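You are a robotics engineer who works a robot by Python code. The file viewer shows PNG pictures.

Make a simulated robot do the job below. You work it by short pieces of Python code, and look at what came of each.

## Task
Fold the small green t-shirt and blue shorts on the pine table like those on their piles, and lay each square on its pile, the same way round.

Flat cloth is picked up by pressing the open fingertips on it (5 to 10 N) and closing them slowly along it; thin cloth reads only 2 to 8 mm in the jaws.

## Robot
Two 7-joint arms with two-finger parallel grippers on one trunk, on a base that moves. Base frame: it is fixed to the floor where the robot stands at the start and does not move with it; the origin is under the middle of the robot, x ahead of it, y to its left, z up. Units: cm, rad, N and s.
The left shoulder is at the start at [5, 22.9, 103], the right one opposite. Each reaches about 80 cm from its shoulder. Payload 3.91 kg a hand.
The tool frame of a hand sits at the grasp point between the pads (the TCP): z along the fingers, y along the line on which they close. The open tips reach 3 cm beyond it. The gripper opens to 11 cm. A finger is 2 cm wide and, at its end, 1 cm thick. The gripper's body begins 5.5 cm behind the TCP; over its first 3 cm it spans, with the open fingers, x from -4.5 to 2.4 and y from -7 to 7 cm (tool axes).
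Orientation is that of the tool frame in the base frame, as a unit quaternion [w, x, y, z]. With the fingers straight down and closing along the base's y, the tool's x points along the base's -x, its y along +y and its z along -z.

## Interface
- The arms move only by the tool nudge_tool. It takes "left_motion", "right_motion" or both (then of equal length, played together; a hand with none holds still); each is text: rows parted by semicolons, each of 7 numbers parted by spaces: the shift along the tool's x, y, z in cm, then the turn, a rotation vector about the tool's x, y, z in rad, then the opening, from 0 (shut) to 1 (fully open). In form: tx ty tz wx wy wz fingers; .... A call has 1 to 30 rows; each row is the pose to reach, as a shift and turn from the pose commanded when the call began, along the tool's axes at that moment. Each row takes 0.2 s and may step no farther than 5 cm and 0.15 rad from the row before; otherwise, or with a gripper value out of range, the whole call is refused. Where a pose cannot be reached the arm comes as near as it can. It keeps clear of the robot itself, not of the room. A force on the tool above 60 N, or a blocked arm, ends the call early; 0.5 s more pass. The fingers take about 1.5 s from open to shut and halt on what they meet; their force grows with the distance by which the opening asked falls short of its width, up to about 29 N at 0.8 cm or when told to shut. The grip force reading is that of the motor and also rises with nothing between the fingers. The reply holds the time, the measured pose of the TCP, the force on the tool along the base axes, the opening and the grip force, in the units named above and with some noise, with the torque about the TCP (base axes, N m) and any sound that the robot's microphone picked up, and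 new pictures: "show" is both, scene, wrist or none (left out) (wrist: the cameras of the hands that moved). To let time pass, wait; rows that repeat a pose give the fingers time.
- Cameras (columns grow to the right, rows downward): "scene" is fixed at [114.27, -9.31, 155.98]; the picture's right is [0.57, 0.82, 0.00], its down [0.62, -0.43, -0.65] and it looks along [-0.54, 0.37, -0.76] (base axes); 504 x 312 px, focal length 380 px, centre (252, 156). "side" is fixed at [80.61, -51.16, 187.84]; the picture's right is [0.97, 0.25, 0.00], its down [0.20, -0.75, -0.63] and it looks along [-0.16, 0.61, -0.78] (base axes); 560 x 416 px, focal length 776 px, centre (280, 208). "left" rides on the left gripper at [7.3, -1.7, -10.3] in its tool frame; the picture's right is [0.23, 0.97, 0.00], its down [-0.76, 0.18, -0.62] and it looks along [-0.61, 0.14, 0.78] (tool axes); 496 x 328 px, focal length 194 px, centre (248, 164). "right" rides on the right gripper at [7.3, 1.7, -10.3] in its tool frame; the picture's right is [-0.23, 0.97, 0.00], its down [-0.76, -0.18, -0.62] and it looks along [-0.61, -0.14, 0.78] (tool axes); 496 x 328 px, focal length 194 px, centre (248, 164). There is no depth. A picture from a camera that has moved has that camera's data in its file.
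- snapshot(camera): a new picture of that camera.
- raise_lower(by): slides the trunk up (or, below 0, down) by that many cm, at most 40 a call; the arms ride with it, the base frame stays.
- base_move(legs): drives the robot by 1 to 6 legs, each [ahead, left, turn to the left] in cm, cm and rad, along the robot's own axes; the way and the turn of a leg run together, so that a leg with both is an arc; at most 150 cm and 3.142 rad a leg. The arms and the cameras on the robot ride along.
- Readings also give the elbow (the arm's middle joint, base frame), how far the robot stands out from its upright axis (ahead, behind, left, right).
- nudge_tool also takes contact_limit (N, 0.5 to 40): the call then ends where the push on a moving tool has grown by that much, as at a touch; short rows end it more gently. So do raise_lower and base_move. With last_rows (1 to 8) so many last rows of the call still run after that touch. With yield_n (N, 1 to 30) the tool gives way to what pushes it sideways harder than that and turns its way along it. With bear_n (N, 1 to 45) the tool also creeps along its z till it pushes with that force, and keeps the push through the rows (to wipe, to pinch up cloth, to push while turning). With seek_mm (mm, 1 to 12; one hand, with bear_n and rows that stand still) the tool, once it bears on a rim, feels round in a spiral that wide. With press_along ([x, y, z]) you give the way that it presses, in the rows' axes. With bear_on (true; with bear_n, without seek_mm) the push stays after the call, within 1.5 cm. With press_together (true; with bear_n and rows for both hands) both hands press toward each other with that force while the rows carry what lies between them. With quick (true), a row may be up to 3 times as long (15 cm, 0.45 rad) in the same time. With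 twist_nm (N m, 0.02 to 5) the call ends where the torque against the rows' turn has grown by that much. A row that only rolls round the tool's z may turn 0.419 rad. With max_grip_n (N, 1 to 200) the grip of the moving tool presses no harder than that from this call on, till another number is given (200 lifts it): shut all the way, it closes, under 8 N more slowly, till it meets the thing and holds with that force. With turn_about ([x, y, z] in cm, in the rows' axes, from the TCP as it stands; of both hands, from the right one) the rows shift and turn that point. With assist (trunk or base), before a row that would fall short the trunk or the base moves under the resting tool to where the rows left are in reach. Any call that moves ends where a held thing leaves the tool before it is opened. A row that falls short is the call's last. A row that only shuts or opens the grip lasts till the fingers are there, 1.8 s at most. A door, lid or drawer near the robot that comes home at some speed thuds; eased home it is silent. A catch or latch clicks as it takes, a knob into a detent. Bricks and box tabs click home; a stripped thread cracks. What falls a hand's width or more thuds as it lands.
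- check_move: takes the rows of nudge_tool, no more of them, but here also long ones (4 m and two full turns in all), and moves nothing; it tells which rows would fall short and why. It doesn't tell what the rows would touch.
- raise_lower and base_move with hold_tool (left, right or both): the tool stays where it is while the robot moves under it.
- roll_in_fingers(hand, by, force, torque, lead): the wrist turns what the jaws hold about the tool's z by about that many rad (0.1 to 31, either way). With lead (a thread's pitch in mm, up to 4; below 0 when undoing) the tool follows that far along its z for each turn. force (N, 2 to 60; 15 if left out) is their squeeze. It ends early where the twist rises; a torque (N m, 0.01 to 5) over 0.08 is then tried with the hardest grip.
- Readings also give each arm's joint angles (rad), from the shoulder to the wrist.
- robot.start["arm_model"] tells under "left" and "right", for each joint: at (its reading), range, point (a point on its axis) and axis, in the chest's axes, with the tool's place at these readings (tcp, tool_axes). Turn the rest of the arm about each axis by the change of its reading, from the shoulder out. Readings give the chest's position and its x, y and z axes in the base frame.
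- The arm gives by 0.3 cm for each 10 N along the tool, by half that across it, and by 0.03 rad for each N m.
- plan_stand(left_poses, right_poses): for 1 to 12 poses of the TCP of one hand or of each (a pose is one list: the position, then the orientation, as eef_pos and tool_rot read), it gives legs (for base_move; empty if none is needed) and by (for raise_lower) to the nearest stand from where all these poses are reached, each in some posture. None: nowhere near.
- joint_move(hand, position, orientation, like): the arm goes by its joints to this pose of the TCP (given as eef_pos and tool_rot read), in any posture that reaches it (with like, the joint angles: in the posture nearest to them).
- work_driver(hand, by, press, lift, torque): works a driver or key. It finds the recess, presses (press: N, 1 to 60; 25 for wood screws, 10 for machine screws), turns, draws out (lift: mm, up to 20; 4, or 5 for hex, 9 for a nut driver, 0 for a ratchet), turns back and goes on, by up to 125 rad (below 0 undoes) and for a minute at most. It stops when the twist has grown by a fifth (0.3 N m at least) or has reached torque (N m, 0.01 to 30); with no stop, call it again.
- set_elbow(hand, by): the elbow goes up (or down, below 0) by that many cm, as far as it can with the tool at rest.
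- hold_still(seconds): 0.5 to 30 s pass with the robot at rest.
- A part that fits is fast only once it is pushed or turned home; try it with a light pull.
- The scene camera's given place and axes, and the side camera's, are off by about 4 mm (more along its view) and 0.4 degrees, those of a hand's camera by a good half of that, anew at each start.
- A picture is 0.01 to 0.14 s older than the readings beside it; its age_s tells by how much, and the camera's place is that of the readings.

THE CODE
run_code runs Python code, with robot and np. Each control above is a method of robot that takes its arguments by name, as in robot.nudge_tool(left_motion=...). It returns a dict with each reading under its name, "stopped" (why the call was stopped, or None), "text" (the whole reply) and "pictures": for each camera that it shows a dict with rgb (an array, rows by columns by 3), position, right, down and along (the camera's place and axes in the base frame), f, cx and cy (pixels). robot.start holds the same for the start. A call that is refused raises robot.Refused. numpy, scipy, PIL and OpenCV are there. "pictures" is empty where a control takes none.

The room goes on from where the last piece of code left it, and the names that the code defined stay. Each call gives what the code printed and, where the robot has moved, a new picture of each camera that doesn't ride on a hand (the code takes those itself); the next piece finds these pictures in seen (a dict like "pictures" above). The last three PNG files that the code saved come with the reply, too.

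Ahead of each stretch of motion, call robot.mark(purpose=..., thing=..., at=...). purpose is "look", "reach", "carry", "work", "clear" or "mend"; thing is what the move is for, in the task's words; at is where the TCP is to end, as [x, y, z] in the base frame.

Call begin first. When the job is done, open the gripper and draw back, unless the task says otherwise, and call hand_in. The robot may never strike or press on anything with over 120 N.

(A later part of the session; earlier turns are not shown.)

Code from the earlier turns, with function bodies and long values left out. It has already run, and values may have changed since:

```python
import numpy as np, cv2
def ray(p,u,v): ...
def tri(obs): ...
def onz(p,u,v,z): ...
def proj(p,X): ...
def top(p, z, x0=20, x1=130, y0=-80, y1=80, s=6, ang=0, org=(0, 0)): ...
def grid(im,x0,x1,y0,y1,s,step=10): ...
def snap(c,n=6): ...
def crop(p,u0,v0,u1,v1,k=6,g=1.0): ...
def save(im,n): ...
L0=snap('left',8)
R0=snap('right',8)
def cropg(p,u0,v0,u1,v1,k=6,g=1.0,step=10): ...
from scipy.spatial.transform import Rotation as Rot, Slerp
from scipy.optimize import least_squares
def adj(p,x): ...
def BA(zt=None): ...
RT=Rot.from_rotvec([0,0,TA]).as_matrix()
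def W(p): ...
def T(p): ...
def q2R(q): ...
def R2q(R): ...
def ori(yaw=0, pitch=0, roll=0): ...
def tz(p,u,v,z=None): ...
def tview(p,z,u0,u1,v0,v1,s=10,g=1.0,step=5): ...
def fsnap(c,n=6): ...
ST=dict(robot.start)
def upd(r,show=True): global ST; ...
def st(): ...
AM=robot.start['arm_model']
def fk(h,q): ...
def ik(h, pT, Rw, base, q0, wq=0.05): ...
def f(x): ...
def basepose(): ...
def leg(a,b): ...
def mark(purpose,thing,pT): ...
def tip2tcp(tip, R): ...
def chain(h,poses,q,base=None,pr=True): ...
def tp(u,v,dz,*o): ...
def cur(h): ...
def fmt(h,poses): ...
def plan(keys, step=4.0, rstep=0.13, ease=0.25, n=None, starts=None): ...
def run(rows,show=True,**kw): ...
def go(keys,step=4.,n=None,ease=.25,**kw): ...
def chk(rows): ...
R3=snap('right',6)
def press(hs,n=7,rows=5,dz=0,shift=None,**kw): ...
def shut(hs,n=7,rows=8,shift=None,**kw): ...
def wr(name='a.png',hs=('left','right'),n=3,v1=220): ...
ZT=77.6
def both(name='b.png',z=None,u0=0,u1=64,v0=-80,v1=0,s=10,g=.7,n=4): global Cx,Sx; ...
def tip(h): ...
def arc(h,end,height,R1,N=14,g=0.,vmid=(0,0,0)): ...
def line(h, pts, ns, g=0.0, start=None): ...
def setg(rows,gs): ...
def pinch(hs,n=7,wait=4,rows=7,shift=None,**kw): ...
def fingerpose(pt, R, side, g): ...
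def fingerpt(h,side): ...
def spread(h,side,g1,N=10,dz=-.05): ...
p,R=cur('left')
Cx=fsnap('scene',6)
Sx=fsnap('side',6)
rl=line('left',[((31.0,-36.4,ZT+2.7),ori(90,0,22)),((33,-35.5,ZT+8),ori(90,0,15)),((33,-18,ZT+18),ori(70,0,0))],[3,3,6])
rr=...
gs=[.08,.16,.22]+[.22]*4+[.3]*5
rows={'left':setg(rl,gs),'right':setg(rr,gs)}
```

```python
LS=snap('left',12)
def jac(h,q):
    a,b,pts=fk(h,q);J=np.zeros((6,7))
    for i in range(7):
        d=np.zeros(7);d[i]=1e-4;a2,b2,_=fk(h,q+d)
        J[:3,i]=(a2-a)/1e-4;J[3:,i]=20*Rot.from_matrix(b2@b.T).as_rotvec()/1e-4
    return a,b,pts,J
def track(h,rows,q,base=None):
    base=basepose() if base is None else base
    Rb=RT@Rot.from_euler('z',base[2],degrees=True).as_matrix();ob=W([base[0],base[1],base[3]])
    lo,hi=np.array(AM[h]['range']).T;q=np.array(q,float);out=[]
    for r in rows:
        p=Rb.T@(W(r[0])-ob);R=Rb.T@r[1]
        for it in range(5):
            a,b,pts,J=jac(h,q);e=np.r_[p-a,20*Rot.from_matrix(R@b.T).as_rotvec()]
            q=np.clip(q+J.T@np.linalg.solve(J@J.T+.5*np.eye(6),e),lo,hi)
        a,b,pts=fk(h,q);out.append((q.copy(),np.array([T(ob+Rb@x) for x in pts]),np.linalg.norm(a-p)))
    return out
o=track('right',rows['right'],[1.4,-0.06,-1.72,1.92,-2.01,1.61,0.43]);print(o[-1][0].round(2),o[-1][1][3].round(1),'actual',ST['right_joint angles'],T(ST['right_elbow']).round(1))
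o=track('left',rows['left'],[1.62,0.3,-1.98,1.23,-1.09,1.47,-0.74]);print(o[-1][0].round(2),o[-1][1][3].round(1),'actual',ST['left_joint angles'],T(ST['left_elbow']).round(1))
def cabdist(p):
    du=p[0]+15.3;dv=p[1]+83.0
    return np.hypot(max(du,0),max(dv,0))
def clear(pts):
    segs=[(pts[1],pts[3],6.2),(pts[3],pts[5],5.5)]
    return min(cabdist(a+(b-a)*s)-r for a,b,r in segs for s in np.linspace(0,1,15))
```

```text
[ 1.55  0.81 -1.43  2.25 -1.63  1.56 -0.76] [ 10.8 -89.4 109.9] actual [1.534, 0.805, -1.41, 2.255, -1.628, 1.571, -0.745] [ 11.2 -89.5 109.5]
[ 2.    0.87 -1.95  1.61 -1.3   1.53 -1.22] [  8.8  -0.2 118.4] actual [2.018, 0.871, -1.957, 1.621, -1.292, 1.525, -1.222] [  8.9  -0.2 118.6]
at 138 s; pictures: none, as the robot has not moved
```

```python
def swivel(h,q,dz):
    q=np.array(q,float);a0,b0,p0=fk(h,q);lo,hi=np.array(AM[h]['range']).T
    def f(x):
        a,b,p=fk(h,x);return np.r_[a-a0,20*Rot.from_matrix(b@b0.T).as_rotvec(),.3*(p[3][2]-p0[3][2]-dz)]
    return least_squares(f,q,bounds=(lo,hi)).x
keysC=[(*tp(23.2,-53.5,6,0,0,8),.39),(*tp(23.2,-53.8,.5,0,0,8),.39)]
pathC=[(*tp(23.5,-55,7,0,0,8),0),(*tp(24,-58,14,0,0,5),0),(*tp(35,-80,14,5,0,5),0),(*tp(43,-98,15,-35,0,5),0),(*tp(38,-104.5,17,-80,0,5),0),(*tp(29,-104,17,-94,0,10),0),(*tp(17,-103.3,5,-94,0,35),0),(*tp(12,-103.3,11,-94,0,30),0)]
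rowsA=plan({'right':keysC})['right']
rowsB=plan({'right':pathC},starts={'right':keysC[-1]})['right']
for base in [(-16.6,-45.2,-.7,110),(-14.5,-46,10,110),(-14.5,-47,15,110)]:
  for dz in(0,10,18):
    q=ik('right',*cur('right'),base,np.array(ST['right_joint angles']))[0]
    q=swivel('right',q,dz)
    o=track('right',rowsA+rowsB,q,base)
    c=[clear(x[1]) for x in o];i=int(np.argmin(c))
    print(base,dz,'min clear',round(c[i],1),'row',i,'of',len(o),'elbow',o[i][1][3].round(0),'maxerr',round(max(x[2] for x in o),1),'q',o[i][0].round(2),'qmin',np.min([x[0] for x in o],0).round(1),'qmax',np.max([x[0] for x in o],0).round(1))
```

```text
(-16.6, -45.2, -0.7, 110) 0 min clear -0.5 row 32 of 48 elbow [ -8. -95. 126.] maxerr 118.4 q [ 2.97  0.99  2.57  0.03  2.49  2.01 -3.  ] qmin [-1.2 -0.4 -2.6  0.  -2.9 -2.  -3. ] qmax [3.  1.3 2.6 2.2 2.5 2.  3. ]
(-16.6, -45.2, -0.7, 110) 10 min clear 5.6 row 22 of 48 elbow [  7. -92. 116.] maxerr 120.6 q [ 1.91  0.94 -1.9   1.59 -1.3   1.47 -2.62] qmin [-1.2 -0.4 -2.6  0.  -2.9 -2.  -3. ] qmax [ 2.   0.9 -1.9  2.2 -1.2  1.7  3. ]
(-16.6, -45.2, -0.7, 110) 18 min clear 4.4 row 30 of 48 elbow [  4. -94. 117.] maxerr 115.8 q [ 2.09  1.02 -2.37  1.22 -0.9   1.17 -2.47] qmin [-1.2 -0.4 -2.6  0.  -2.9 -2.  -3. ] qmax [ 2.3  1.  -2.1  2.2 -0.6  1.8  3. ]
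(-14.5, -46, 10, 110) 0 min clear -6.2 row 40 of 48 elbow [-17. -96. 109.] maxerr 0.0 q [ 1.59  2.2  -1.73  1.87 -1.59  1.   -1.66] qmin [ 1.3  0.9 -1.9  0.5 -1.9  0.8 -2.7] qmax [ 1.7  2.5 -1.4  2.5 -1.4  1.7 -0.6]
(-14.5, -46, 10, 110) 10 min clear -6.2 row 41 of 48 elbow [-16. -89.  90.] maxerr 2.8 q [ 2.49  2.52 -1.93  1.92 -2.02  1.53 -1.9 ] qmin [ 1.8  0.8 -2.2  0.5 -2.   1.  -2.7] qmax [ 2.6  2.6 -1.6  2.5 -1.2  1.8 -0.6]
(-14.5, -46, 10, 110) 18 min clear -6.2 row 44 of 48 elbow [-16. -88.  89.] maxerr 4.9 q [ 2.54  2.57 -1.77  2.   -2.01  1.63 -2.03] qmin [ 2.   0.6 -2.6  0.5 -2.2  0.7 -2.8] qmax [ 3.   2.6 -1.6  2.5 -0.9  2.  -0.7]
(-14.5, -47, 15, 110) 0 min clear -6.2 row 40 of 48 elbow [-18. -96. 107.] maxerr 5.1 q [ 1.7   2.36 -1.75  1.91 -1.64  1.08 -1.69] qmin [ 1.3  1.  -1.9  0.7 -1.9  0.9 -2.7] qmax [ 1.8  2.6 -1.4  2.5 -1.4  1.7 -0.6]
(-14.5, -47, 15, 110) 10 min clear -6.2 row 44 of 48 elbow [-15. -90.  92.] maxerr 8.4 q [ 2.38  2.57 -1.68  2.04 -1.93  1.56 -2.01] qmin [ 1.8  0.8 -2.3  0.7 -2.1  0.9 -2.7] qmax [ 2.7  2.6 -1.5  2.5 -1.2  2.  -0.6]
(-14.5, -47, 15, 110) 18 min clear -5.3 row 47 of 48 elbow [-14. -90.  91.] maxerr 9.1 q [ 2.45  2.57 -1.51  2.07 -1.91  1.82 -2.01] qmin [ 2.1  0.6 -2.6  0.7 -2.2  0.7 -2.7] qmax [ 3.   2.6 -1.5  2.5 -1.1  2.  -0.6]
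at 138 s; pictures: none, as the robot has not moved
```

```python
path1=[(*tp(23.5,-55,7,0,0,8),0),(*tp(24,-58,14,0,0,5),0),(*tp(33,-80,14,-10,0,5),0),(*tp(39,-97,16,-50,0,5),0),(*tp(35,-103,18,-85,0,5),0),(*tp(29,-104,18,-94,0,5),0)]
rows1=plan({'right':path1},starts={'right':keysC[-1]})['right']
for base in [(-16.6,-45.2,-.7,110),(-14,-50,0,110),(-14,-50,-6,110),(-14,-50,0,103)]:
  for dz0,dz in((0,25),(16,0),(16,25)):
   for roll in(8,25):
    rows2=plan({'right':[(*tp(17.5,-103.3,5,-94,0,roll),0),(*tp(15,-103.3,13,-94,0,roll/2),0)]},starts={'right':path1[-1]})['right']
    q=ik('right',*cur('right'),base,np.array(ST['right_joint angles']))[0]
    q=swivel('right',q,dz0)
    o=track('right',rowsA+rows1,q,base)
    q=swivel('right',o[-1][0],dz) if dz else o[-1][0]
    o2=track('right',rows2,q,base)
    c=[clear(x[1]) for x in o];c2=[clear(x[1]) for x in o2];i=int(np.argmin(c2))
    print(base,dz0,dz,roll,'clear',round(min(c),1),round(min(c2),1),'elbow',o2[0][1][3].round(0),o2[i][1][3].round(0),'err',round(max(x[2] for x in o+o2),1),'q',o2[i][0].round(2))
```

```text
(-16.6, -45.2, -0.7, 110) 0 25 8 clear 2.0 -6.2 elbow [ -3. -97. 117.] [-15. -98. 104.] err 0.1 q [ 2.48  1.84 -2.43  1.67 -1.78  1.49 -1.59]
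(-16.6, -45.2, -0.7, 110) 0 25 25 clear 2.0 -6.2 elbow [ -4. -97. 117.] [-17. -97. 100.] err 0.1 q [ 2.55  1.97 -2.43  1.72 -1.87  1.35 -1.63]
(-16.6, -45.2, -0.7, 110) 16 0 8 clear 1.8 -6.2 elbow [ -4. -97. 116.] [-15. -99. 105.] err 0.0 q [ 2.38  1.81 -2.37  1.67 -1.74  1.45 -1.59]
(-16.6, -45.2, -0.7, 110) 16 0 25 clear 1.8 -6.2 elbow [ -4. -98. 116.] [-17. -98. 102.] err 0.0 q [ 2.42  1.92 -2.37  1.72 -1.81  1.28 -1.61]
(-16.6, -45.2, -0.7, 110) 16 25 8 clear 1.8 -6.2 elbow [ -3. -97. 117.] [-15. -98. 104.] err 0.1 q [ 2.48  1.84 -2.43  1.67 -1.78  1.49 -1.59]
(-16.6, -45.2, -0.7, 110) 16 25 25 clear 1.8 -6.2 elbow [ -4. -97. 117.] [-17. -97. 100.] err 0.1 q [ 2.55  1.97 -2.43  1.72 -1.87  1.35 -1.63]
(-14, -50, 0, 110) 0 25 8 clear 2.2 -6.1 elbow [  -4. -103.  115.] [ -15. -101.   99.] err 0.1 q [ 2.52  2.03 -2.36  1.91 -1.9   1.65 -1.5 ]
(-14, -50, 0, 110) 0 25 25 clear 2.2 -6.2 elbow [  -5. -103.  114.] [-17. -99.  96.] err 0.1 q [ 2.57  2.17 -2.35  1.96 -2.    1.51 -1.56]
(-14, -50, 0, 110) 16 0 8 clear 2.0 -6.2 elbow [  -4. -103.  113.] [ -16. -102.  102.] err 0.0 q [ 2.3   1.95 -2.25  1.91 -1.82  1.53 -1.46]
(-14, -50, 0, 110) 16 0 25 clear 2.0 -6.2 elbow [  -4. -103.  113.] [ -18. -101.  100.] err 0.0 q [ 2.33  2.05 -2.27  1.96 -1.9   1.35 -1.5 ]
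(-14, -50, 0, 110) 16 25 8 clear 2.0 -6.1 elbow [  -4. -103.  115.] [ -15. -101.   99.] err 0.1 q [ 2.52  2.03 -2.36  1.91 -1.9   1.65 -1.5 ]
(-14, -50, 0, 110) 16 25 25 clear 2.0 -6.2 elbow [  -5. -103.  114.] [-17. -99.  96.] err 0.1 q [ 2.57  2.17 -2.35  1.96 -2.    1.51 -1.56]
(-14, -50, -6, 110) 0 25 8 clear 0.4 -6.2 elbow [  -4. -102.  119.] [ -16. -104.  106.] err 0.1 q [ 2.44  1.72 -2.51  1.86 -1.73  1.4  -1.41]
(-14, -50, -6, 110) 0 25 25 clear 0.4 -6.2 elbow [  -4. -102.  119.] [ -18. -103.  103.] err 0.1 q [ 2.48  1.85 -2.52  1.91 -1.84  1.25 -1.43]
(-14, -50, -6, 110) 16 0 8 clear 0.3 -6.2 elbow [  -4. -103.  116.] [ -16. -104.  108.] err 0.0 q [ 2.21  1.69 -2.32  1.86 -1.69  1.35 -1.4 ]
(-14, -50, -6, 110) 16 0 25 clear 0.3 -6.2 elbow [  -5. -103.  116.] [ -18. -103.  106.] err 0.0 q [ 2.21  1.77 -2.33  1.91 -1.79  1.15 -1.4 ]
(-14, -50, -6, 110) 16 25 8 clear 0.3 -6.2 elbow [  -4. -102.  119.] [ -16. -104.  106.] err 0.1 q [ 2.44  1.72 -2.51  1.86 -1.73  1.4  -1.41]
(-14, -50, -6, 110) 16 25 25 clear 0.3 -6.2 elbow [  -4. -102.  119.] [ -18. -103.  103.] err 0.1 q [ 2.48  1.85 -2.52  1.91 -1.84  1.25 -1.43]
(-14, -50, 0, 103) 0 25 8 clear 2.8 -3.4 elbow [  -4. -103.  110.] [ -12. -101.   91.] err 1.4 q [ 2.75  2.03 -2.31  1.92 -1.88  1.93 -1.5 ]
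(-14, -50, 0, 103) 0 25 25 clear 2.8 -6.1 elbow [  -4. -103.  110.] [-15. -98.  86.] err 0.8 q [ 2.74  2.26 -2.14  2.07 -1.97  1.85 -1.61]
(-14, -50, 0, 103) 16 0 8 clear 2.3 -4.9 elbow [  -3. -103.  108.] [ -14. -102.   94.] err 0.8 q [ 2.5   1.95 -2.18  1.92 -1.78  1.8  -1.46]
(-14, -50, 0, 103) 16 0 25 clear 2.3 -6.2 elbow [  -4. -103.  108.] [ -16. -101.   92.] err 0.0 q [ 2.53  2.05 -2.18  1.98 -1.86  1.64 -1.5 ]
(-14, -50, 0, 103) 16 25 8 clear 2.3 -3.4 elbow [  -4. -103.  110.] [ -12. -101.   91.] err 1.4 q [ 2.75  2.03 -2.31  1.92 -1.88  1.93 -1.5 ]
(-14, -50, 0, 103) 16 25 25 clear 2.3 -6.1 elbow [  -4. -103.  110.] [-15. -98.  86.] err 0.8 q [ 2.74  2.26 -2.14  2.07 -1.97  1.85 -1.61]
at 138 s; pictures: none, as the robot has not moved
```

```python
def swiv_ang(h,q,ang,steps=12):
    # turn the elbow round the shoulder-wrist line by ang (deg), tool fixed
    q=np.array(q,float);a0,b0,p0=fk(h,q);lo,hi=np.array(AM[h]['range']).T
    ax=p0[5]-p0[1];ax/=np.linalg.norm(ax)
    for s in np.linspace(0,1,steps+1)[1:]:
        e=p0[1]+Rot.from_rotvec(ax*np.radians(ang)*s).apply(p0[3]-p0[1])
        def f(x):
            a,b,p=fk(h,x);return np.r_[a-a0,20*Rot.from_matrix(b@b0.T).as_rotvec(),.1*(p[3]-e)]
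        q=least_squares(f,np.clip(q,lo+.03,hi-.03),bounds=(lo+.02,hi-.02)).x
    return q
for base in [(-16.6,-45.2,-.7,118),(-16.6,-45.2,-.7,126),(-14,-50,0,118),(-14,-50,0,126)]:
  q0=ik('right',*cur('right'),base,np.array(ST['right_joint angles']))[0]
  for ang in(35,55,75):
   q=swiv_ang('right',q0,ang)
   for roll in(8,30):
    rows2=plan({'right':[(*tp(17.5,-103.3,5,-94,0,roll),0),(*tp(15,-103.3,13,-94,0,roll/2),0)]},starts={'right':path1[-1]})['right']
    o=track('right',rowsA+rows1+rows2,q,base)
    c=[clear(x[1]) for x in o];i=int(np.argmin(c));Q=np.array([x[0] for x in o])
    print(base,ang,roll,'clear',round(min(c),1),'elbow0',o[0][1][3].round(0),'worst',o[i][1][3].round(0),'zmin',round(min(x[1][3][2] for x in o)),'err',round(max(x[2] for x in o),1),'J2',Q[:,1].min().round(2),Q[:,1].max().round(2),'J6',Q[:,5].max().round(2))
```

```text
(-16.6, -45.2, -0.7, 118) 35 8 clear -3.6 elbow0 [  7. -84.  99.] worst [-13. -98. 126.] zmin 98 err 0.0 J2 0.51 1.89 J6 1.94
(-16.6, -45.2, -0.7, 118) 35 30 clear -4.3 elbow0 [  7. -84.  99.] worst [-13. -97. 130.] zmin 98 err 0.0 J2 0.51 2.03 J6 1.94
(-16.6, -45.2, -0.7, 118) 55 8 clear -2.6 elbow0 [  6. -83.  98.] worst [-12. -98. 128.] zmin 97 err 0.0 J2 0.49 1.94 J6 1.99
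(-16.6, -45.2, -0.7, 118) 55 30 clear -3.5 elbow0 [  6. -83.  98.] worst [-13. -96. 131.] zmin 97 err 0.0 J2 0.49 2.06 J6 1.99
(-16.6, -45.2, -0.7, 118) 75 8 clear -2.5 elbow0 [  6. -83.  98.] worst [-11. -97. 128.] zmin 97 err 0.0 J2 0.49 1.95 J6 2.0
(-16.6, -45.2, -0.7, 118) 75 30 clear -3.3 elbow0 [  6. -83.  98.] worst [-12. -96. 131.] zmin 97 err 0.0 J2 0.49 2.07 J6 2.0
(-16.6, -45.2, -0.7, 126) 35 8 clear -2.4 elbow0 [  3. -85. 105.] worst [-11. -99. 129.] zmin 104 err 0.0 J2 0.48 1.71 J6 1.75
(-16.6, -45.2, -0.7, 126) 35 30 clear -2.3 elbow0 [  3. -85. 105.] worst [-11. -99. 125.] zmin 104 err 0.0 J2 0.48 1.87 J6 1.75
(-16.6, -45.2, -0.7, 126) 55 8 clear -6.2 elbow0 [ -1. -79.  99.] worst [-15. -97. 116.] zmin 99 err 0.0 J2 0.39 1.22 J6 1.94
(-16.6, -45.2, -0.7, 126) 55 30 clear -6.2 elbow0 [ -1. -79.  99.] worst [-17. -95. 111.] zmin 99 err 0.0 J2 0.39 1.12 J6 1.94
(-16.6, -45.2, -0.7, 126) 75 8 clear -6.2 elbow0 [ -2. -77.  98.] worst [-15. -95. 111.] zmin 98 err 0.0 J2 0.32 1.06 J6 2.0
(-16.6, -45.2, -0.7, 126) 75 30 clear -6.2 elbow0 [ -2. -77.  98.] worst [-17. -92. 106.] zmin 98 err 0.0 J2 0.32 0.98 J6 2.0
(-14, -50, 0, 118) 35 8 clear -2.9 elbow0 [ 12. -86.  99.] worst [ -12. -102.  128.] zmin 98 err 0.0 J2 0.42 1.98 J6 1.98
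(-14, -50, 0, 118) 35 30 clear -2.2 elbow0 [ 12. -86.  99.] worst [ -11. -103.  127.] zmin 98 err 0.0 J2 0.42 2.16 J6 1.98
(-14, -50, 0, 118) 55 8 clear -2.7 elbow0 [ 12. -86.  98.] worst [ -12. -102.  129.] zmin 98 err 0.0 J2 0.42 1.99 J6 1.99
(-14, -50, 0, 118) 55 30 clear -2.1 elbow0 [ 12. -86.  98.] worst [ -11. -103.  127.] zmin 98 err 0.0 J2 0.42 2.16 J6 1.99
(-14, -50, 0, 118) 75 8 clear -2.6 elbow0 [ 12. -85.  98.] worst [ -12. -102.  129.] zmin 98 err 0.0 J2 0.42 1.99 J6 2.0
(-14, -50, 0, 118) 75 30 clear -2.0 elbow0 [ 12. -85.  98.] worst [ -11. -103.  127.] zmin 98 err 0.0 J2 0.42 2.16 J6 2.0
(-14, -50, 0, 126) 35 8 clear -0.1 elbow0 [  8. -87. 104.] worst [  -9. -103.  132.] zmin 103 err 0.0 J2 0.41 1.82 J6 1.8
(-14, -50, 0, 126) 35 30 clear 0.1 elbow0 [  8. -87. 104.] worst [  -9. -104.  129.] zmin 103 err 0.0 J2 0.41 2.07 J6 1.8
(-14, -50, 0, 126) 55 8 clear -6.2 elbow0 [  2. -81.  98.] worst [ -16. -101.  114.] zmin 98 err 0.0 J2 0.31 1.12 J6 1.98
(-14, -50, 0, 126) 55 30 clear -6.2 elbow0 [  2. -81.  98.] worst [-18. -98. 110.] zmin 98 err 0.0 J2 0.31 1.13 J6 1.98
(-14, -50, 0, 126) 75 8 clear -6.2 elbow0 [  2. -81.  98.] worst [-16. -99. 111.] zmin 98 err 0.0 J2 0.28 1.05 J6 2.0
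(-14, -50, 0, 126) 75 30 clear -6.2 elbow0 [  2. -81.  98.] worst [-18. -96. 107.] zmin 98 err 0.0 J2 0.28 1.06 J6 2.0
at 138 s; pictures: none, as the robot has not moved
```

```python
def postures(h,p,R,base,n=60,seed=0):
    rng=np.random.default_rng(seed);lo,hi=np.array(AM[h]['range']).T;res=[]
    for _ in range(n):
        q,e,pts=ik(h,p,R,base,rng.uniform(lo,hi),wq=.02)
        if e<.2 and np.min(np.minimum(q-lo,hi-q))>.08:res.append((q,pts))
    return res
pf,Rf=tp(17.5,-103.3,5,-94,0,15)
back=plan({'right':[(*tp(29,-104,18,-94,0,8),0)]},starts={'right':(pf,Rf,0)})['right']
for base in [(-14,-48,0,110),(-14,-48,0,126)]:
    print(base)
    L=[x for x in postures('right',pf,Rf,base,70) if clear(x[1])>2 and x[0][5]>0]
    for q,pts in sorted(L,key=lambda x:x[0][2])[::2]:
        o=track('right',back,q,base)
        print(q.round(2),pts[3].round(0),round(clear(pts),1),'->',o[-1][0].round(2),o[-1][1][3].round(0),round(o[-1][2],1))
```

```text
(-14, -48, 0, 110)
[-0.23  2.3  -0.8   1.9  -0.46  0.31 -2.15] [ -3. -95. 129.] 2.7 -> [-0.43  2.48 -0.42  1.44 -0.33  0.91 -2.03] [  3. -91. 131.] 0.0
[1.75 0.12 1.89 1.9  1.76 1.29 2.71] [ 21. -77. 115.] 7.4 -> [1.79 0.04 1.59 1.44 1.48 1.55 3.  ] [ 21. -74. 117.] 0.0
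[1.96 0.2  2.02 1.9  1.62 1.07 2.69] [ 19. -79. 120.] 7.4 -> [1.84 0.04 1.64 1.44 1.43 1.5  3.  ] [ 21. -74. 118.] 0.0
[2.26 0.38 2.19 1.9  1.35 0.72 2.72] [ 13. -84. 127.] 7.4 -> [1.88 0.04 1.69 1.44 1.38 1.46 3.  ] [ 20. -74. 119.] 0.0
[ 2.81  0.77  2.35  1.9  -0.04  0.29 -2.51] [ -1. -94. 130.] 3.9 -> [ 2.6   0.49  2.55  1.44  0.04  0.88 -2.28] [  6. -87. 132.] 0.0
(-14, -48, 0, 126)
[-0.92  2.01 -0.34  1.66 -0.39  0.06 -2.28] [  2. -99. 132.] 4.1 -> [-0.83  2.37 -0.31  1.43 -0.25  0.57 -2.1 ] [  8. -93. 139.] 0.0
[1.47 0.26 2.24 1.66 2.04 1.06 2.62] [ 20. -80. 122.] 7.4 -> [1.68 0.11 1.97 1.43 1.54 1.16 3.  ] [ 22. -76. 129.] 0.0
at 138 s; pictures: none, as the robot has not moved
```

```python
backfull=plan({'right':[(*tp(29,-104,18,-94,0,8),0)]},starts={'right':(pf,Rf,0)})['right']
back2=(rowsA+rows1)[::-1]
for base in [(-14,-48,0,118),(-14,-48,0,128)]:
    print(base)
    q=ik('right',pf,Rf,base,np.array([1.3,1.7,-1.5,1.8,-1.6,1.3,-1.6]))[0]
    q=ik('right',pf,Rf,base,np.array([.6,.6,-.2,1.8,-.3,1.8,-.8]))[0]
    q=swiv_ang('right',q,-60,6)
    for k in range(9):
        o0=track('right',[(pf,Rf)],q,base);o=track('right',backfull,q,base);o2=track('right',back2,o[-1][0],base)
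        print(q.round(2),o0[0][1][3].round(0),round(clear(o0[0][1]),1),'->',o[-1][0].round(2),o[-1][1][3].round(0),round(o[-1][2],1),'| pick',o2[-5][0].round(1),round(max(x[2] for x in o2),1))
        q=swiv_ang('right',q,20,3)
```

```text
(-14, -48, 0, 118)
[-1.13  1.23  0.81  1.81 -1.82  1.02 -1.51] [ -17. -101.  113.] -6.2 -> [-1.02  1.69  0.94  1.47 -1.51  1.35 -1.51] [  -4. -102.  120.] 0.0 | pick [-1.2  2.6  1.   2.1 -1.6  0.9 -1.1] 15.2
[-0.71  1.03  0.65  1.81 -1.99  1.28 -1.61] [-18. -98. 105.] -6.2 -> [-0.54  1.81  0.3   1.47 -1.34  1.2  -1.53] [  -3. -101.  124.] 0.0 | pick [-1.2  2.6  1.   2.1 -1.6  0.9 -1.1] 15.2
[-0.44  0.81  0.66  1.81 -2.18  1.53 -1.74] [-16. -94.  99.] -6.2 -> [ 0.42  1.18 -0.04  1.47 -1.99  1.78 -1.59] [  -2. -100.  108.] 0.0 | pick [ 0.7  0.4 -0.8  2.1 -2.2  2.  -1.4] 0.4
[-0.21  0.6   0.73  1.81 -2.4   1.74 -1.93] [-13. -89.  93.] -3.8 -> [ 0.47  0.91  0.23  1.47 -2.35  2.01 -1.75] [  1. -96. 102.] 0.0 | pick [ 0.7  0.4 -0.8  2.1 -2.2  2.  -1.5] 0.7
[ 0.01  0.41  0.85  1.81 -2.67  1.9  -2.16] [ -8. -85.  90.] 1.3 -> [ 0.52  0.82  0.31  1.47 -2.5   2.01 -1.84] [  3. -94. 101.] 1.3 | pick [ 0.7  0.4 -0.8  2.1 -2.2  2.  -1.5] 1.3
[ 0.13  0.31  0.93  1.81 -2.84  1.96 -2.32] [ -4. -82.  89.] 4.5 -> [ 0.56  0.73  0.38  1.47 -2.64  2.01 -1.93] [  5. -92. 100.] 2.3 | pick [ 0.7  0.4 -0.8  2.1 -2.2  2.  -1.5] 2.2
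[ 0.14  0.31  0.93  1.81 -2.84  1.96 -2.32] [ -4. -82.  89.] 4.6 -> [ 0.56  0.73  0.38  1.47 -2.65  2.01 -1.93] [  5. -92. 100.] 2.3 | pick [ 0.7  0.4 -0.8  2.1 -2.2  2.  -1.5] 2.2
[ 0.14  0.31  0.94  1.81 -2.84  1.96 -2.33] [ -4. -82.  89.] 4.6 -> [ 0.56  0.73  0.38  1.47 -2.65  2.01 -1.93] [  5. -92. 100.] 2.4 | pick [ 0.7  0.4 -0.8  2.1 -2.2  2.  -1.5] 2.2
[ 0.14  0.31  0.94  1.81 -2.84  1.96 -2.33] [ -4. -82.  89.] 4.7 -> [ 0.56  0.73  0.38  1.47 -2.65  2.01 -1.93] [  5. -92. 100.] 2.4 | pick [ 0.7  0.4 -0.8  2.1 -2.2  2.  -1.5] 2.2
(-14, -48, 0, 128)
[-0.93  1.77 -0.13  1.61 -1.5   0.24 -1.38] [  -3. -101.  130.] 2.3 -> [-0.86  1.98  0.16  1.41 -1.09  0.78 -1.62] [  2. -99. 135.] 0.0 | pick [-1.2  2.6  0.8  2.1 -1.9  0.7 -0.9] 25.6
[ 1.7   1.58 -2.55  1.61 -1.69  0.46 -1.39] [  -8. -102.  126.] 0.5 -> [ 1.91  1.38 -2.33  1.41 -1.43  1.02 -1.53] [  -2. -101.  129.] 0.0 | pick [ 1.6  0.5 -2.2  2.  -1.9  0.9 -1. ] 0.0
[ 1.7   1.59 -2.55  1.61 -1.69  0.46 -1.39] [  -8. -102.  126.] 0.5 -> [ 1.91  1.38 -2.33  1.41 -1.43  1.02 -1.53] [  -2. -101.  129.] 0.0 | pick [ 1.6  0.5 -2.2  2.  -1.9  0.9 -1. ] 0.0
[ 1.7   1.59 -2.55  1.62 -1.7   0.47 -1.39] [  -8. -102.  126.] 0.5 -> [ 1.91  1.38 -2.33  1.41 -1.43  1.02 -1.53] [  -2. -101.  129.] 0.0 | pick [ 1.6  0.5 -2.2  2.  -1.9  0.9 -1. ] 0.0
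[ 1.71  1.6  -2.55  1.62 -1.7   0.47 -1.39] [  -8. -102.  126.] 0.5 -> [ 1.91  1.38 -2.34  1.41 -1.43  1.02 -1.53] [  -2. -101.  129.] 0.0 | pick [ 1.6  0.5 -2.2  2.  -1.9  0.9 -1. ] 0.0
[ 1.71  1.61 -2.55  1.63 -1.71  0.47 -1.39] [  -8. -102.  126.] 0.5 -> [ 1.91  1.38 -2.34  1.41 -1.43  1.02 -1.53] [  -2. -101.  129.] 0.0 | pick [ 1.6  0.5 -2.2  2.  -1.9  0.9 -1. ] 0.0
[ 1.72  1.61 -2.55  1.63 -1.71  0.47 -1.39] [  -8. -102.  126.] 0.5 -> [ 1.91  1.38 -2.34  1.41 -1.43  1.02 -1.53] [  -2. -101.  129.] 0.0 | pick [ 1.6  0.5 -2.2  2.  -1.9  0.9 -1. ] 0.0
[ 1.72  1.62 -2.55  1.63 -1.72  0.48 -1.39] [  -8. -102.  126.] 0.5 -> [ 1.92  1.38 -2.34  1.41 -1.43  1.02 -1.53] [  -2. -101.  129.] 0.0 | pick [ 1.6  0.5 -2.2  2.  -1.9  0.9 -1. ] 0.0
[ 1.73  1.63 -2.55  1.64 -1.72  0.48 -1.39] [  -8. -102.  126.] 0.5 -> [ 1.92  1.38 -2.35  1.41 -1.43  1.02 -1.53] [  -2. -101.  129.] 0.0 | pick [ 1.6  0.5 -2.2  2.  -1.9  0.9 -1. ] 0.0
at 138 s; pictures: none, as the robot has not moved
```

```python
path1=[(*tp(23.5,-55,7,0,0,8),0),(*tp(24,-58,14,0,0,8),0),(*tp(33,-80,14,-15,5,10),0),(*tp(38,-96,16,-55,12,25),0),(*tp(35,-102,18,-85,5,35),0),(*tp(29,-104,18,-94,0,30),0)]
rows1=plan({'right':path1},starts={'right':keysC[-1]})['right']
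for base in [(-14,-32,0,110),(-14,-32,0,118),(-14,-36,0,118),(-14,-36,0,126),(-14,-40,0,126),(-14,-32,-10,118)]:
  q0=ik('right',*cur('right'),base,np.array(ST['right_joint angles']))[0]
  for ang in(0,-30):
   q=swiv_ang('right',q0,ang,4) if ang else q0
   for roll in(8,22):
    rows2=plan({'right':[(*tp(17.5,-103.3,5,-94,0,roll),0),(*tp(17,-103.3,13,-94,0,roll/2),0)]},starts={'right':path1[-1]})['right']
    o=track('right',rowsA+rows1+rows2,q,base)
    c=[clear(x[1]) for x in o];i=int(np.argmin(c));Q=np.array([x[0] for x in o])
    print(base,ang,roll,'clear',round(min(c),1),'row',i,len(o),'worst',o[i][1][3].round(0),'err',round(max(x[2] for x in o),1),'J4min',Q[:,3].min().round(2),'J3',Q[:,2].min().round(2),'J7',Q[:,6].min().round(2))
```

```text
(-14, -32, 0, 110) 0 8 clear -0.7 row 42 45 worst [-10. -86. 110.] err 0.0 J4min 0.79 J3 -1.57 J7 -2.79
(-14, -32, 0, 110) 0 22 clear -4.8 row 41 45 worst [-14. -86. 111.] err 0.0 J4min 0.79 J3 -1.63 J7 -2.79
(-14, -32, 0, 110) -30 8 clear -1.2 row 40 45 worst [-10. -86. 106.] err 0.0 J4min 0.79 J3 -2.54 J7 -2.86
(-14, -32, 0, 110) -30 22 clear -5.0 row 41 45 worst [-14. -84. 101.] err 0.0 J4min 0.79 J3 -2.54 J7 -2.86
(-14, -32, 0, 118) 0 8 clear 0.5 row 44 45 worst [ -9. -86. 118.] err 0.0 J4min 0.79 J3 -1.71 J7 -2.84
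(-14, -32, 0, 118) 0 22 clear -2.0 row 43 45 worst [-11. -86. 119.] err 0.0 J4min 0.79 J3 -1.77 J7 -2.84
(-14, -32, 0, 118) -30 8 clear 0.3 row 44 45 worst [ -9. -86. 116.] err 0.2 J4min 0.79 J3 -2.57 J7 -2.93
(-14, -32, 0, 118) -30 22 clear -3.8 row 41 45 worst [-13. -85. 114.] err 0.3 J4min 0.79 J3 -2.57 J7 -2.93
(-14, -36, 0, 118) 0 8 clear -1.7 row 44 45 worst [-11. -90. 119.] err 0.0 J4min 1.05 J3 -1.71 J7 -2.69
(-14, -36, 0, 118) 0 22 clear -4.1 row 43 45 worst [-13. -90. 120.] err 0.0 J4min 1.05 J3 -1.8 J7 -2.69
(-14, -36, 0, 118) -30 8 clear -2.3 row 43 45 worst [-11. -90. 114.] err 0.7 J4min 1.05 J3 -2.57 J7 -2.77
(-14, -36, 0, 118) -30 22 clear -6.2 row 40 45 worst [-15. -88. 110.] err 0.0 J4min 1.05 J3 -2.54 J7 -2.77
(-14, -36, 0, 126) 0 8 clear 0.7 row 44 45 worst [ -8. -90. 125.] err 0.0 J4min 0.96 J3 -1.83 J7 -2.76
(-14, -36, 0, 126) 0 22 clear -1.1 row 44 45 worst [-10. -90. 126.] err 0.0 J4min 0.96 J3 -1.86 J7 -2.76
(-14, -36, 0, 126) -30 8 clear 0.3 row 44 45 worst [ -9. -90. 124.] err 0.2 J4min 0.96 J3 -2.57 J7 -2.87
(-14, -36, 0, 126) -30 22 clear -2.4 row 44 45 worst [-11. -90. 124.] err 0.2 J4min 0.96 J3 -2.57 J7 -2.87
(-14, -40, 0, 126) 0 8 clear -0.7 row 44 45 worst [-10. -94. 126.] err 0.0 J4min 1.17 J3 -1.85 J7 -2.6
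(-14, -40, 0, 126) 0 22 clear -2.6 row 44 45 worst [-12. -94. 127.] err 0.0 J4min 1.17 J3 -1.93 J7 -2.6
(-14, -40, 0, 126) -30 8 clear -1.8 row 44 45 worst [-11. -94. 124.] err 0.5 J4min 1.17 J3 -2.57 J7 -2.69
(-14, -40, 0, 126) -30 22 clear -4.0 row 44 45 worst [-13. -94. 124.] err 1.5 J4min 1.17 J3 -2.57 J7 -2.69
(-14, -32, -10, 118) 0 8 clear -0.4 row 43 45 worst [ -9. -86. 116.] err 0.0 J4min 0.5 J3 -1.69 J7 -2.87
(-14, -32, -10, 118) 0 22 clear -3.8 row 41 45 worst [-13. -86. 115.] err 0.0 J4min 0.5 J3 -1.69 J7 -2.87
(-14, -32, -10, 118) -30 8 clear 0.9 row 44 45 worst [ -8. -86. 121.] err 0.0 J4min 0.5 J3 -2.45 J7 -2.97
(-14, -32, -10, 118) -30 22 clear -2.6 row 42 45 worst [-12. -86. 119.] err 0.0 J4min 0.5 J3 -2.41 J7 -2.97
at 138 s; pictures: none, as the robot has not moved
```

```python
R6=snap('right',10);save(cropg(R6,0,60,130,230,6,.8),'a.png')
def rays2d(L):
    A=np.zeros((2,2));b=np.zeros(2)
    for p,u,v in L:
        o,d=ray(p,u,v);o=T(o)[:2];d=(RT.T@d)[:2];d/=np.linalg.norm(d);M=np.eye(2)-np.outer(d,d);A+=M;b+=M@o
    return np.linalg.solve(A,b)
print(rays2d([(R0,52,240),(L0,0,70),(R6,0,130),(R6,50,108),(R3,0,64),(R3,150,64)]))
path1=[(*tp(23.5,-55,8,0,0,8),0),(*tp(24,-57,17,0,0,8),0),(*tp(28,-70,26,-20,0,10),0),(*tp(33,-90,28,-65,0,25),0),(*tp(35.5,-104,27,-94,0,40),0)]
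path2=[(*tp(32,-104,20.5,-94,0,30),0),(*tp(25,-103.6,13,-94,0,13),0),(*tp(17.5,-103.3,5,-94,0,-2),0),(*tp(23,-103.3,14,-94,0,5),0)]
rows1=plan({'right':path1},starts={'right':keysC[-1]})['right'];rows2=plan({'right':path2},starts={'right':path1[-1]})['right']
for base in [(-14,-33,0,126),(-14,-35,0,126),(-14,-35,0,130),(-14,-35,-5,126),(-14,-35,5,126)]:
    q=ik('right',*cur('right'),base,np.array(ST['right_joint angles']))[0]
    o=track('right',rowsA+rows1+rows2,q,base)
    c=[clear(x[1]) for x in o];i=int(np.argmin(c));Q=np.array([x[0] for x in o])
    print(base,'clear',round(min(c),1),'row',i,len(o),'worst',o[i][1][3].round(0),'err',round(max(x[2] for x in o),1),'J4min',Q[:,3].min().round(2),'J6',Q[:,5].min().round(2),Q[:,5].max().round(2),'J7',Q[:,6].min().round(2))
```

```text
[-16.05409388 -82.34952132]
(-14, -33, 0, 126) clear 3.6 row 28 46 worst [ -5. -87. 126.] err 0.0 J4min 0.7 J6 0.83 1.41 J7 -2.32
(-14, -35, 0, 126) clear 2.8 row 29 46 worst [ -6. -89. 126.] err 0.0 J4min 0.87 J6 0.8 1.41 J7 -2.26
(-14, -35, 0, 130) clear 3.2 row 28 46 worst [ -5. -89. 129.] err 0.0 J4min 0.7 J6 0.69 1.29 J7 -2.27
(-14, -35, -5, 126) clear 2.3 row 29 46 worst [ -6. -89. 125.] err 0.0 J4min 0.8 J6 0.82 1.41 J7 -2.26
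(-14, -35, 5, 126) clear 3.4 row 29 46 worst [ -5. -88. 126.] err 0.0 J4min 0.91 J6 0.79 1.4 J7 -2.26
at 138 s; pictures: a.png
```

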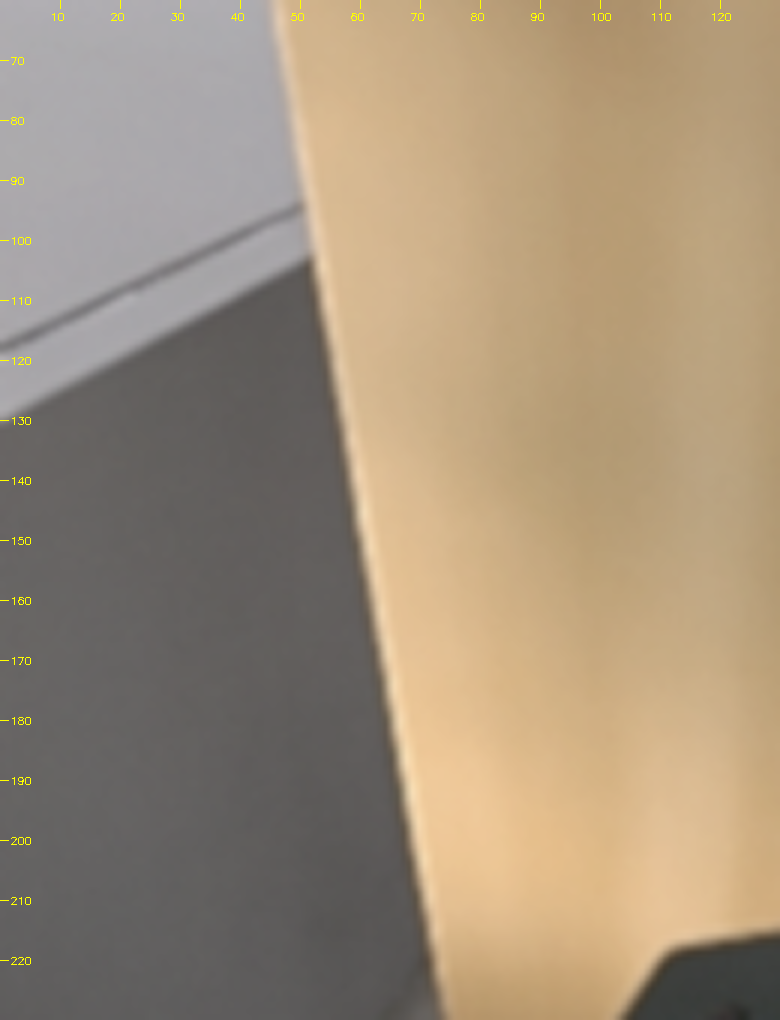

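```python
mark('reach','green t-shirt',cur('right')[0])
upd(robot.raise_lower(by=16,hold_tool='right'))
r=upd(robot.base_move(legs=[leg(basepose(),np.array([-14.2,-33,0.]))],hold_tool='right'))
print([l for l in r['text'].split('\n') if not l.startswith(('left_','right_'))])
```

```text
STOPPED the arm was blocked (the scanner: something stands in the trunk's way); the commanded pose is now the measured one
left tcp [ 33.03 -18.12 108.73] F [-0.1, 0.1, -0.2] w 3.33 g 0.1 elb [  8.9  -0.3 128.8] q [ 2.03  0.87 -1.98  1.62 -1.28  1.52 -1.22]
right tcp [ 19.57 -58.37  94.47] F [0.0, 0.2, 0.0] w 3.27 g 0.1 elb [ 10.5 -89.7 114.7] q [ 1.34  0.81 -1.57  2.24 -1.92  1.41 -0.75]
base [-16.6 -45.2] -0.7 chest z 119.88 out [55.0, 30.0, 53.0, 50.0] t 141.9
left tcp [ 34.94  -5.14 108.76] F [-0.1, -0.1, -0.1] w 3.33 g 0.1 elb [ 10.5  12.3 128.8] q [ 2.04  0.87 -1.98  1.62 -1.28  1.52 -1.22]
right tcp [ 19.56 -58.23  94.51] F [-0.1, 0.3, -0.3] w 3.27 g 0.0 elb [  1.  -85.5 117.2] q [ 1.3   1.31 -1.55  2.36 -1.87  1.29 -1.1 ]
base [-13.8 -33. ] 0.1 chest z 119.88 out [55.0, 30.0, 53.0, 58.0] t 145.1
['clock: 145.1', 'trunk travel left (down, up): [-41.9, 8.4]', 'robot x, y, heading: [37.8, 14.95, 0.326]', 'stands out: [55.0, 30.0, 53.0, 58.0]', 'chest position: [37.78, 14.73, 119.88]', 'chest axes: [[0.9468, 0.3217, 0.0], [-0.3217, 0.9468, 0.0002], [0.0001, -0.0002, 1.0]]', 'stops so far: 1']
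at 145 s; pictures: scene, side
```

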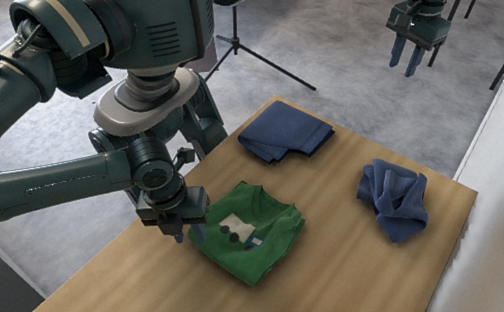

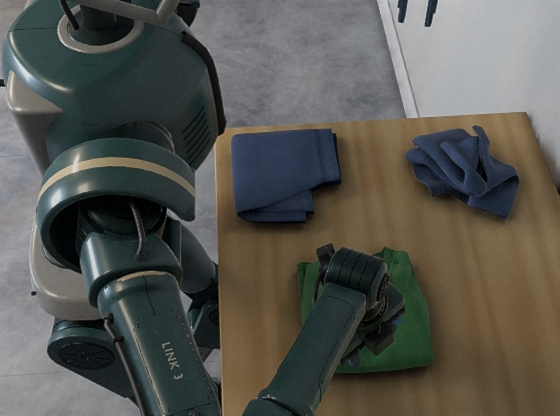

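```python
def cabdist(p):
    du=p[0]+15.8;dv=p[1]+82.5
    return np.hypot(max(du,0),max(dv,0))
def sim(rows,h='right',pr=True,q=None):
    o=track(h,rows,np.array(ST[h+'_joint angles']) if q is None else q)
    c=[clear(x[1]) for x in o];i=int(np.argmin(c));Q=np.array([x[0] for x in o])
    if pr:print('clear',round(min(c),1),'row',i,len(o),'elbow',o[i][1][3].round(0),'err',round(max(x[2] for x in o),1),'qmin',Q.min(0).round(2),'qmax',Q.max(0).round(2))
    return o,c
keysC=[(*tp(23.2,-53.5,6,0,0,8),.39),(*tp(23.2,-53.8,.5,0,0,8),.39)]
rowsA=plan({'right':keysC})['right']
for r0,r1,r2,r3 in[(40,30,13,-2),(34,24,8,-6),(30,20,4,-10)]:
    path1=[(*tp(23.5,-55,8,0,0,8),0),(*tp(24,-57,17,0,0,8),0),(*tp(29,-70,26,-20,0,8),0),(*tp(34,-90,28,-65,0,15),0),(*tp(35.5,-104,27,-94,0,r0),0)]
    path2=[(*tp(32,-104,20.5,-94,0,r1),0),(*tp(25,-103.6,13,-94,0,r2),0),(*tp(17.5,-103.3,5,-94,0,r3),0),(*tp(24,-103.3,13,-94,0,5),0)]
    rows1=plan({'right':path1},starts={'right':keysC[-1]})['right'];rows2=plan({'right':path2},starts={'right':path1[-1]})['right']
    o,c=sim(rowsA+rows1+rows2);print(np.round(c))
```

```text
clear 4.6 row 41 47 elbow [ -4. -87. 118.] err 0.0 qmin [ 1.13  0.97 -1.71  0.87 -1.94  1.01 -2.28] qmax [ 1.63  1.49 -1.39  2.35 -1.27  1.64 -1.15]
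[ 9. 10. 11. 12. 12. 13. 14. 14. 15. 15. 15. 15. 14. 14. 14. 13. 12. 12.
 11. 10.  9.  9.  8.  8.  8.  8.  8.  8.  7.  7.  6.  6.  5.  5.  5.  5.
  5.  5.  5.  5.  5.  5.  5.  5.  5.  6.  6.]
clear 5.9 row 43 46 elbow [ -3. -86. 118.] err 0.0 qmin [ 1.13  0.97 -1.71  0.83 -1.94  1.08 -2.28] qmax [ 1.63  1.43 -1.39  2.35 -1.31  1.64 -1.15]
[ 9. 10. 11. 12. 12. 13. 14. 14. 15. 15. 15. 15. 14. 14. 13. 13. 12. 11.
 10. 10.  9.  9.  8.  8.  8.  8.  8.  8.  7.  7.  7.  7.  7.  7.  7.  7.
  7.  7.  7.  6.  6.  7.  6.  6.  6.  6.]
clear 6.3 row 44 46 elbow [ -2. -86. 118.] err 0.0 qmin [ 1.13  0.97 -1.71  0.74 -1.94  1.08 -2.28] qmax [ 1.63  1.41 -1.38  2.35 -1.35  1.64 -1.15]
[ 9. 10. 11. 12. 12. 13. 14. 14. 15. 15. 15. 15. 14. 14. 13. 13. 12. 12.
 11. 10.  9.  9.  8.  8.  8.  8.  8.  8.  8.  8.  8.  8.  8.  8.  8.  8.
  8.  8.  8.  8.  7.  8.  7.  6.  6.  6.]
at 145 s; pictures: none, as the robot has not moved
```

```python
rows=plan({'right':[(*tp(22.6,-54.8,9,-12,0,8),.39),(*tp(23.2,-53.7,4.5,0,0,8),.39)]})
chk(rows);sim(rows['right'])
mark('reach','green t-shirt',rows['right'][-1][0])
run(rows)
ps=wr(hs=('right',),n=6);Cx=fsnap('scene',5);Sx=fsnap('side',5)
save(np.hstack([tview(ps['right'],ZT+1.5,10,36,-66,-40,26,.75),crop(Cx,165,175,305,310,5,.55)[:675].repeat(1,0) if False else np.pad(crop(Cx,165,175,305,310,5,.55),((0,1),(0,0),(0,0)))]),'b.png')
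```

```text
every row is in reach
clear 9.0 row 0 9 elbow [  1. -85. 117.] err 0.0 qmin [ 1.2   1.01 -1.68  2.02 -1.88  1.16 -2.09] qmax [ 1.31  1.3  -1.55  2.35 -1.81  1.29 -1.16]
left tcp [ 34.95  -5.12 108.75] F [0.1, 0.1, -0.2] w 3.33 g 0.1 elb [ 10.5  12.3 128.8] q [ 2.04  0.87 -1.98  1.62 -1.28  1.52 -1.22]
right tcp [ 23.25 -54.21  85.04] F [-0.2, 0.2, -0.3] w 4.16 g 0.1 elb [  8.1 -81.1 113. ] q [ 1.2   1.01 -1.68  2.02 -1.87  1.17 -2.08]
base [-13.8 -33. ] 0.1 chest z 119.87 out [55.0, 30.0, 53.0, 54.0] t 148.0
 err right [ 0.05 -0.1  -0.03] 0.003 rows 9
["right joints allow a turn about the tool's z of: [5.236, -0.873]", 'stops so far: 1']
at 148 s; pictures: scene, side, a.png, b.png
```

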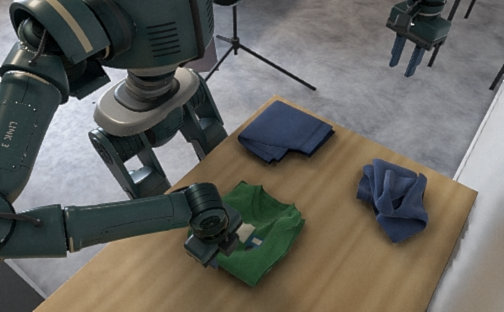

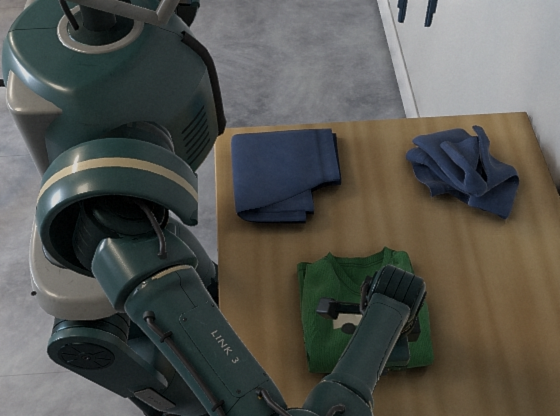

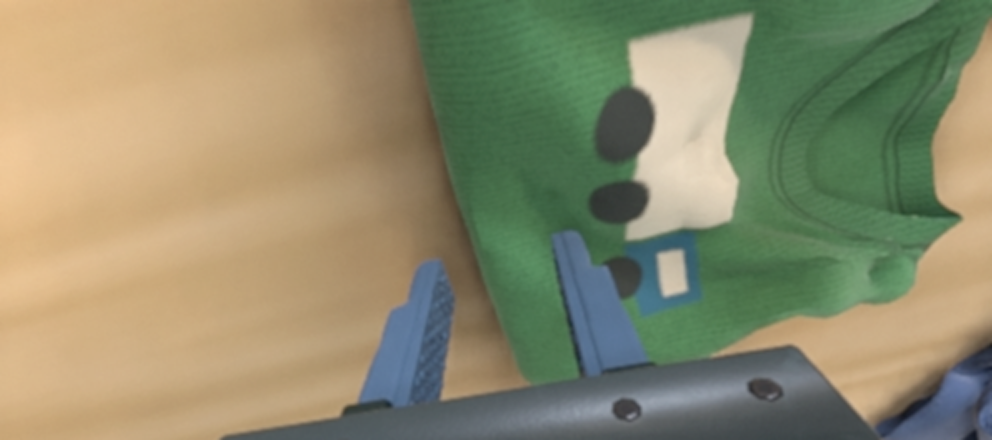

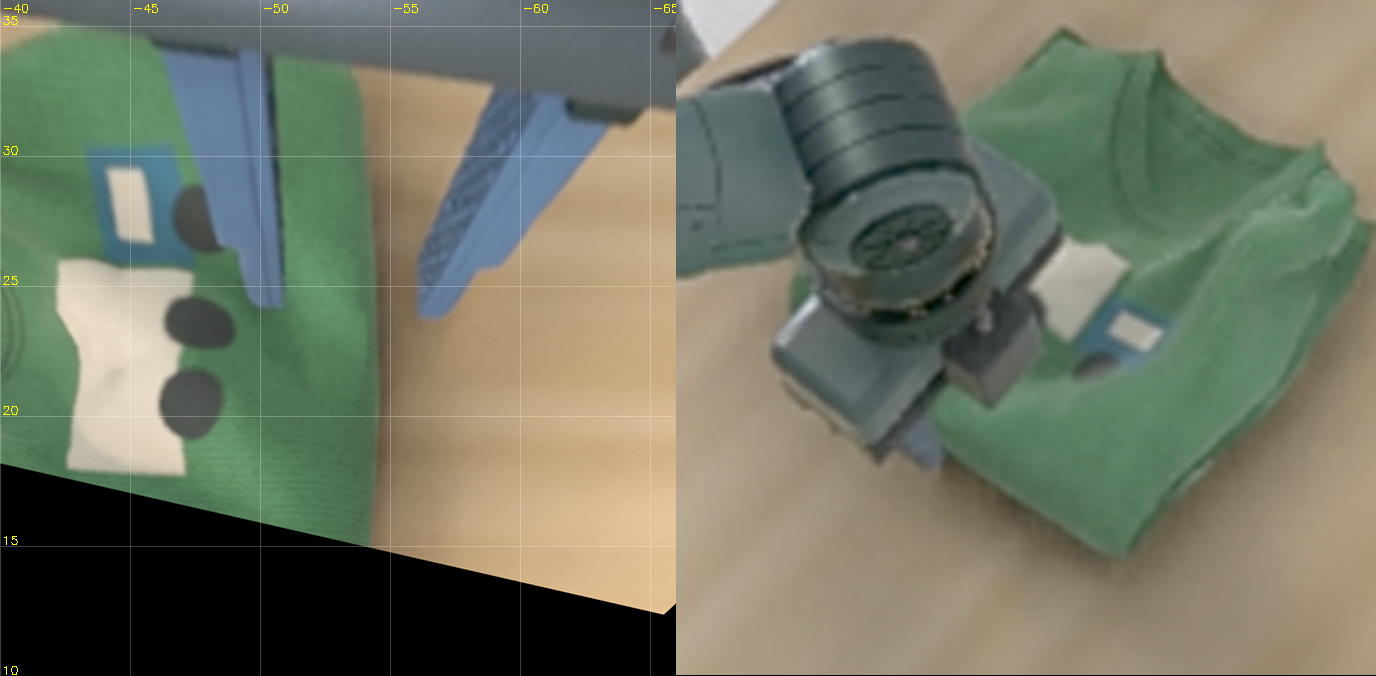

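```python
rr=line('right',[((23.2,-53.2,ZT+1.0),ori(0,0,7))],[5],g=.43)
mark('reach','green t-shirt',rr[-1][0])
run({'right':rr})
p,R=cur('right');yv=RT.T@R[:,1]
mark('work','green t-shirt',p+yv*1.8)
r=pinch(['right'],6,5,9,{'right':(yv*1.8)*[1,1,.3]})
ps=wr(hs=('right',),n=4)
```

```text
left tcp [ 34.94  -5.12 108.76] F [-0.1, 0.1, -0.1] w 3.33 g 0.1 elb [ 10.5  12.3 128.8] q [ 2.04  0.87 -1.98  1.62 -1.28  1.52 -1.22]
right tcp [ 23.2  -53.51  81.63] F [0.0, 0.2, 0.0] w 4.75 g 0.1 elb [  9.  -80.  111.4] q [ 1.14  0.95 -1.7   1.95 -1.94  1.12 -2.08]
base [-13.8 -33. ] 0.1 chest z 119.87 out [55.0, 30.0, 53.0, 53.0] t 149.5
 err right [0.   0.05 0.05] 0.009 rows 5
["right joints allow a turn about the tool's z of: [5.236, -0.873]", 'stops so far: 1']
left tcp [ 34.92  -5.11 108.75] F [0.0, 0.2, -0.1] w 3.33 g 0.1 elb [ 10.5  12.3 128.8] q [ 2.03  0.87 -1.98  1.62 -1.28  1.52 -1.22]
right tcp [ 23.21 -51.69  81.21] F [0.5, -1.6, 5.3] w 0.56 g 5.3 elb [ 10.  -78.9 110.6] q [ 1.12  0.9  -1.7   1.94 -1.96  1.13 -2.02]
base [-13.8 -33. ] 0.1 chest z 119.87 out [55.0, 30.0, 53.0, 52.0] t 152.6
 err right [ 0.02  0.04 -0.49] 0.007 rows 14
["right joints allow a turn about the tool's z of: [5.76, -1.047]", 'stops so far: 1']
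at 153 s; pictures: scene, side, a.png
```

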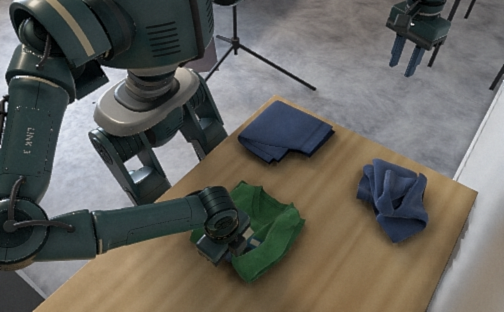

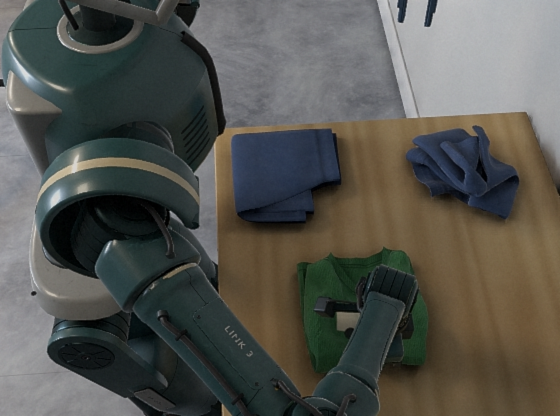

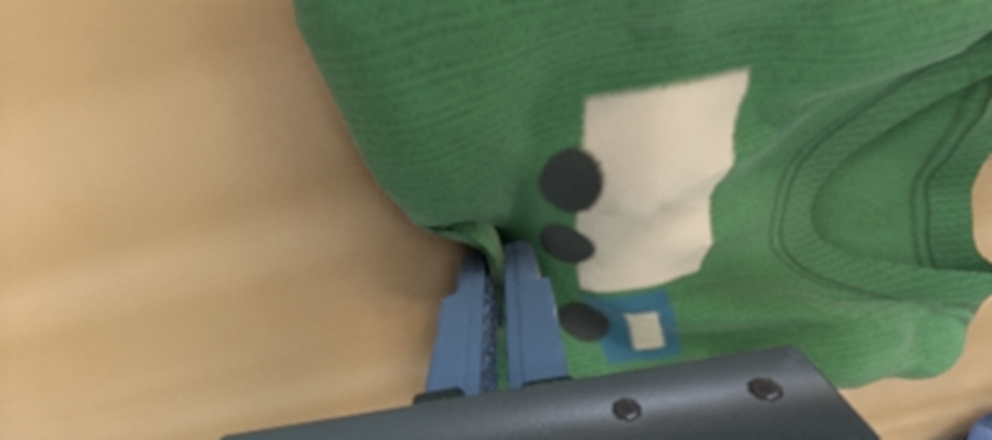

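```python
rows=plan({'right':[(*tp(23.3,-52.5,6,0,0,8),0),(*tp(23.5,-53.5,13,0,0,8),0)]},step=1.8)
mark('carry','green t-shirt',rows['right'][-1][0])
run(rows)
ps=wr(hs=('right',),n=4);Cx=fsnap('scene',6);Sx=fsnap('side',6)
save(np.hstack([crop(Cx,165,165,305,295,6,.55),crop(Sx,290,240,450,396,5,.55)]),'b.png')
```

```text
left tcp [ 34.95  -5.12 108.75] F [0.1, 0.0, 0.0] w 3.33 g 0.0 elb [ 10.5  12.3 128.8] q [ 2.04  0.87 -1.98  1.62 -1.28  1.52 -1.22]
right tcp [ 23.46 -53.83  93.39] F [0.0, 0.4, -0.9] w 0.36 g 28.8 elb [  7.9 -81.9 115.7] q [ 1.32  1.05 -1.55  2.13 -1.72  1.35 -2.06]
base [-13.8 -33. ] 0.1 chest z 119.87 out [55.0, 30.0, 53.0, 55.0] t 155.6
 err right [-0.04  0.09 -0.18] 0.005 rows 9
["right joints allow a turn about the tool's z of: [5.061, -0.873]", 'stops so far: 1']
at 156 s; pictures: scene, side, a.png, b.png
```

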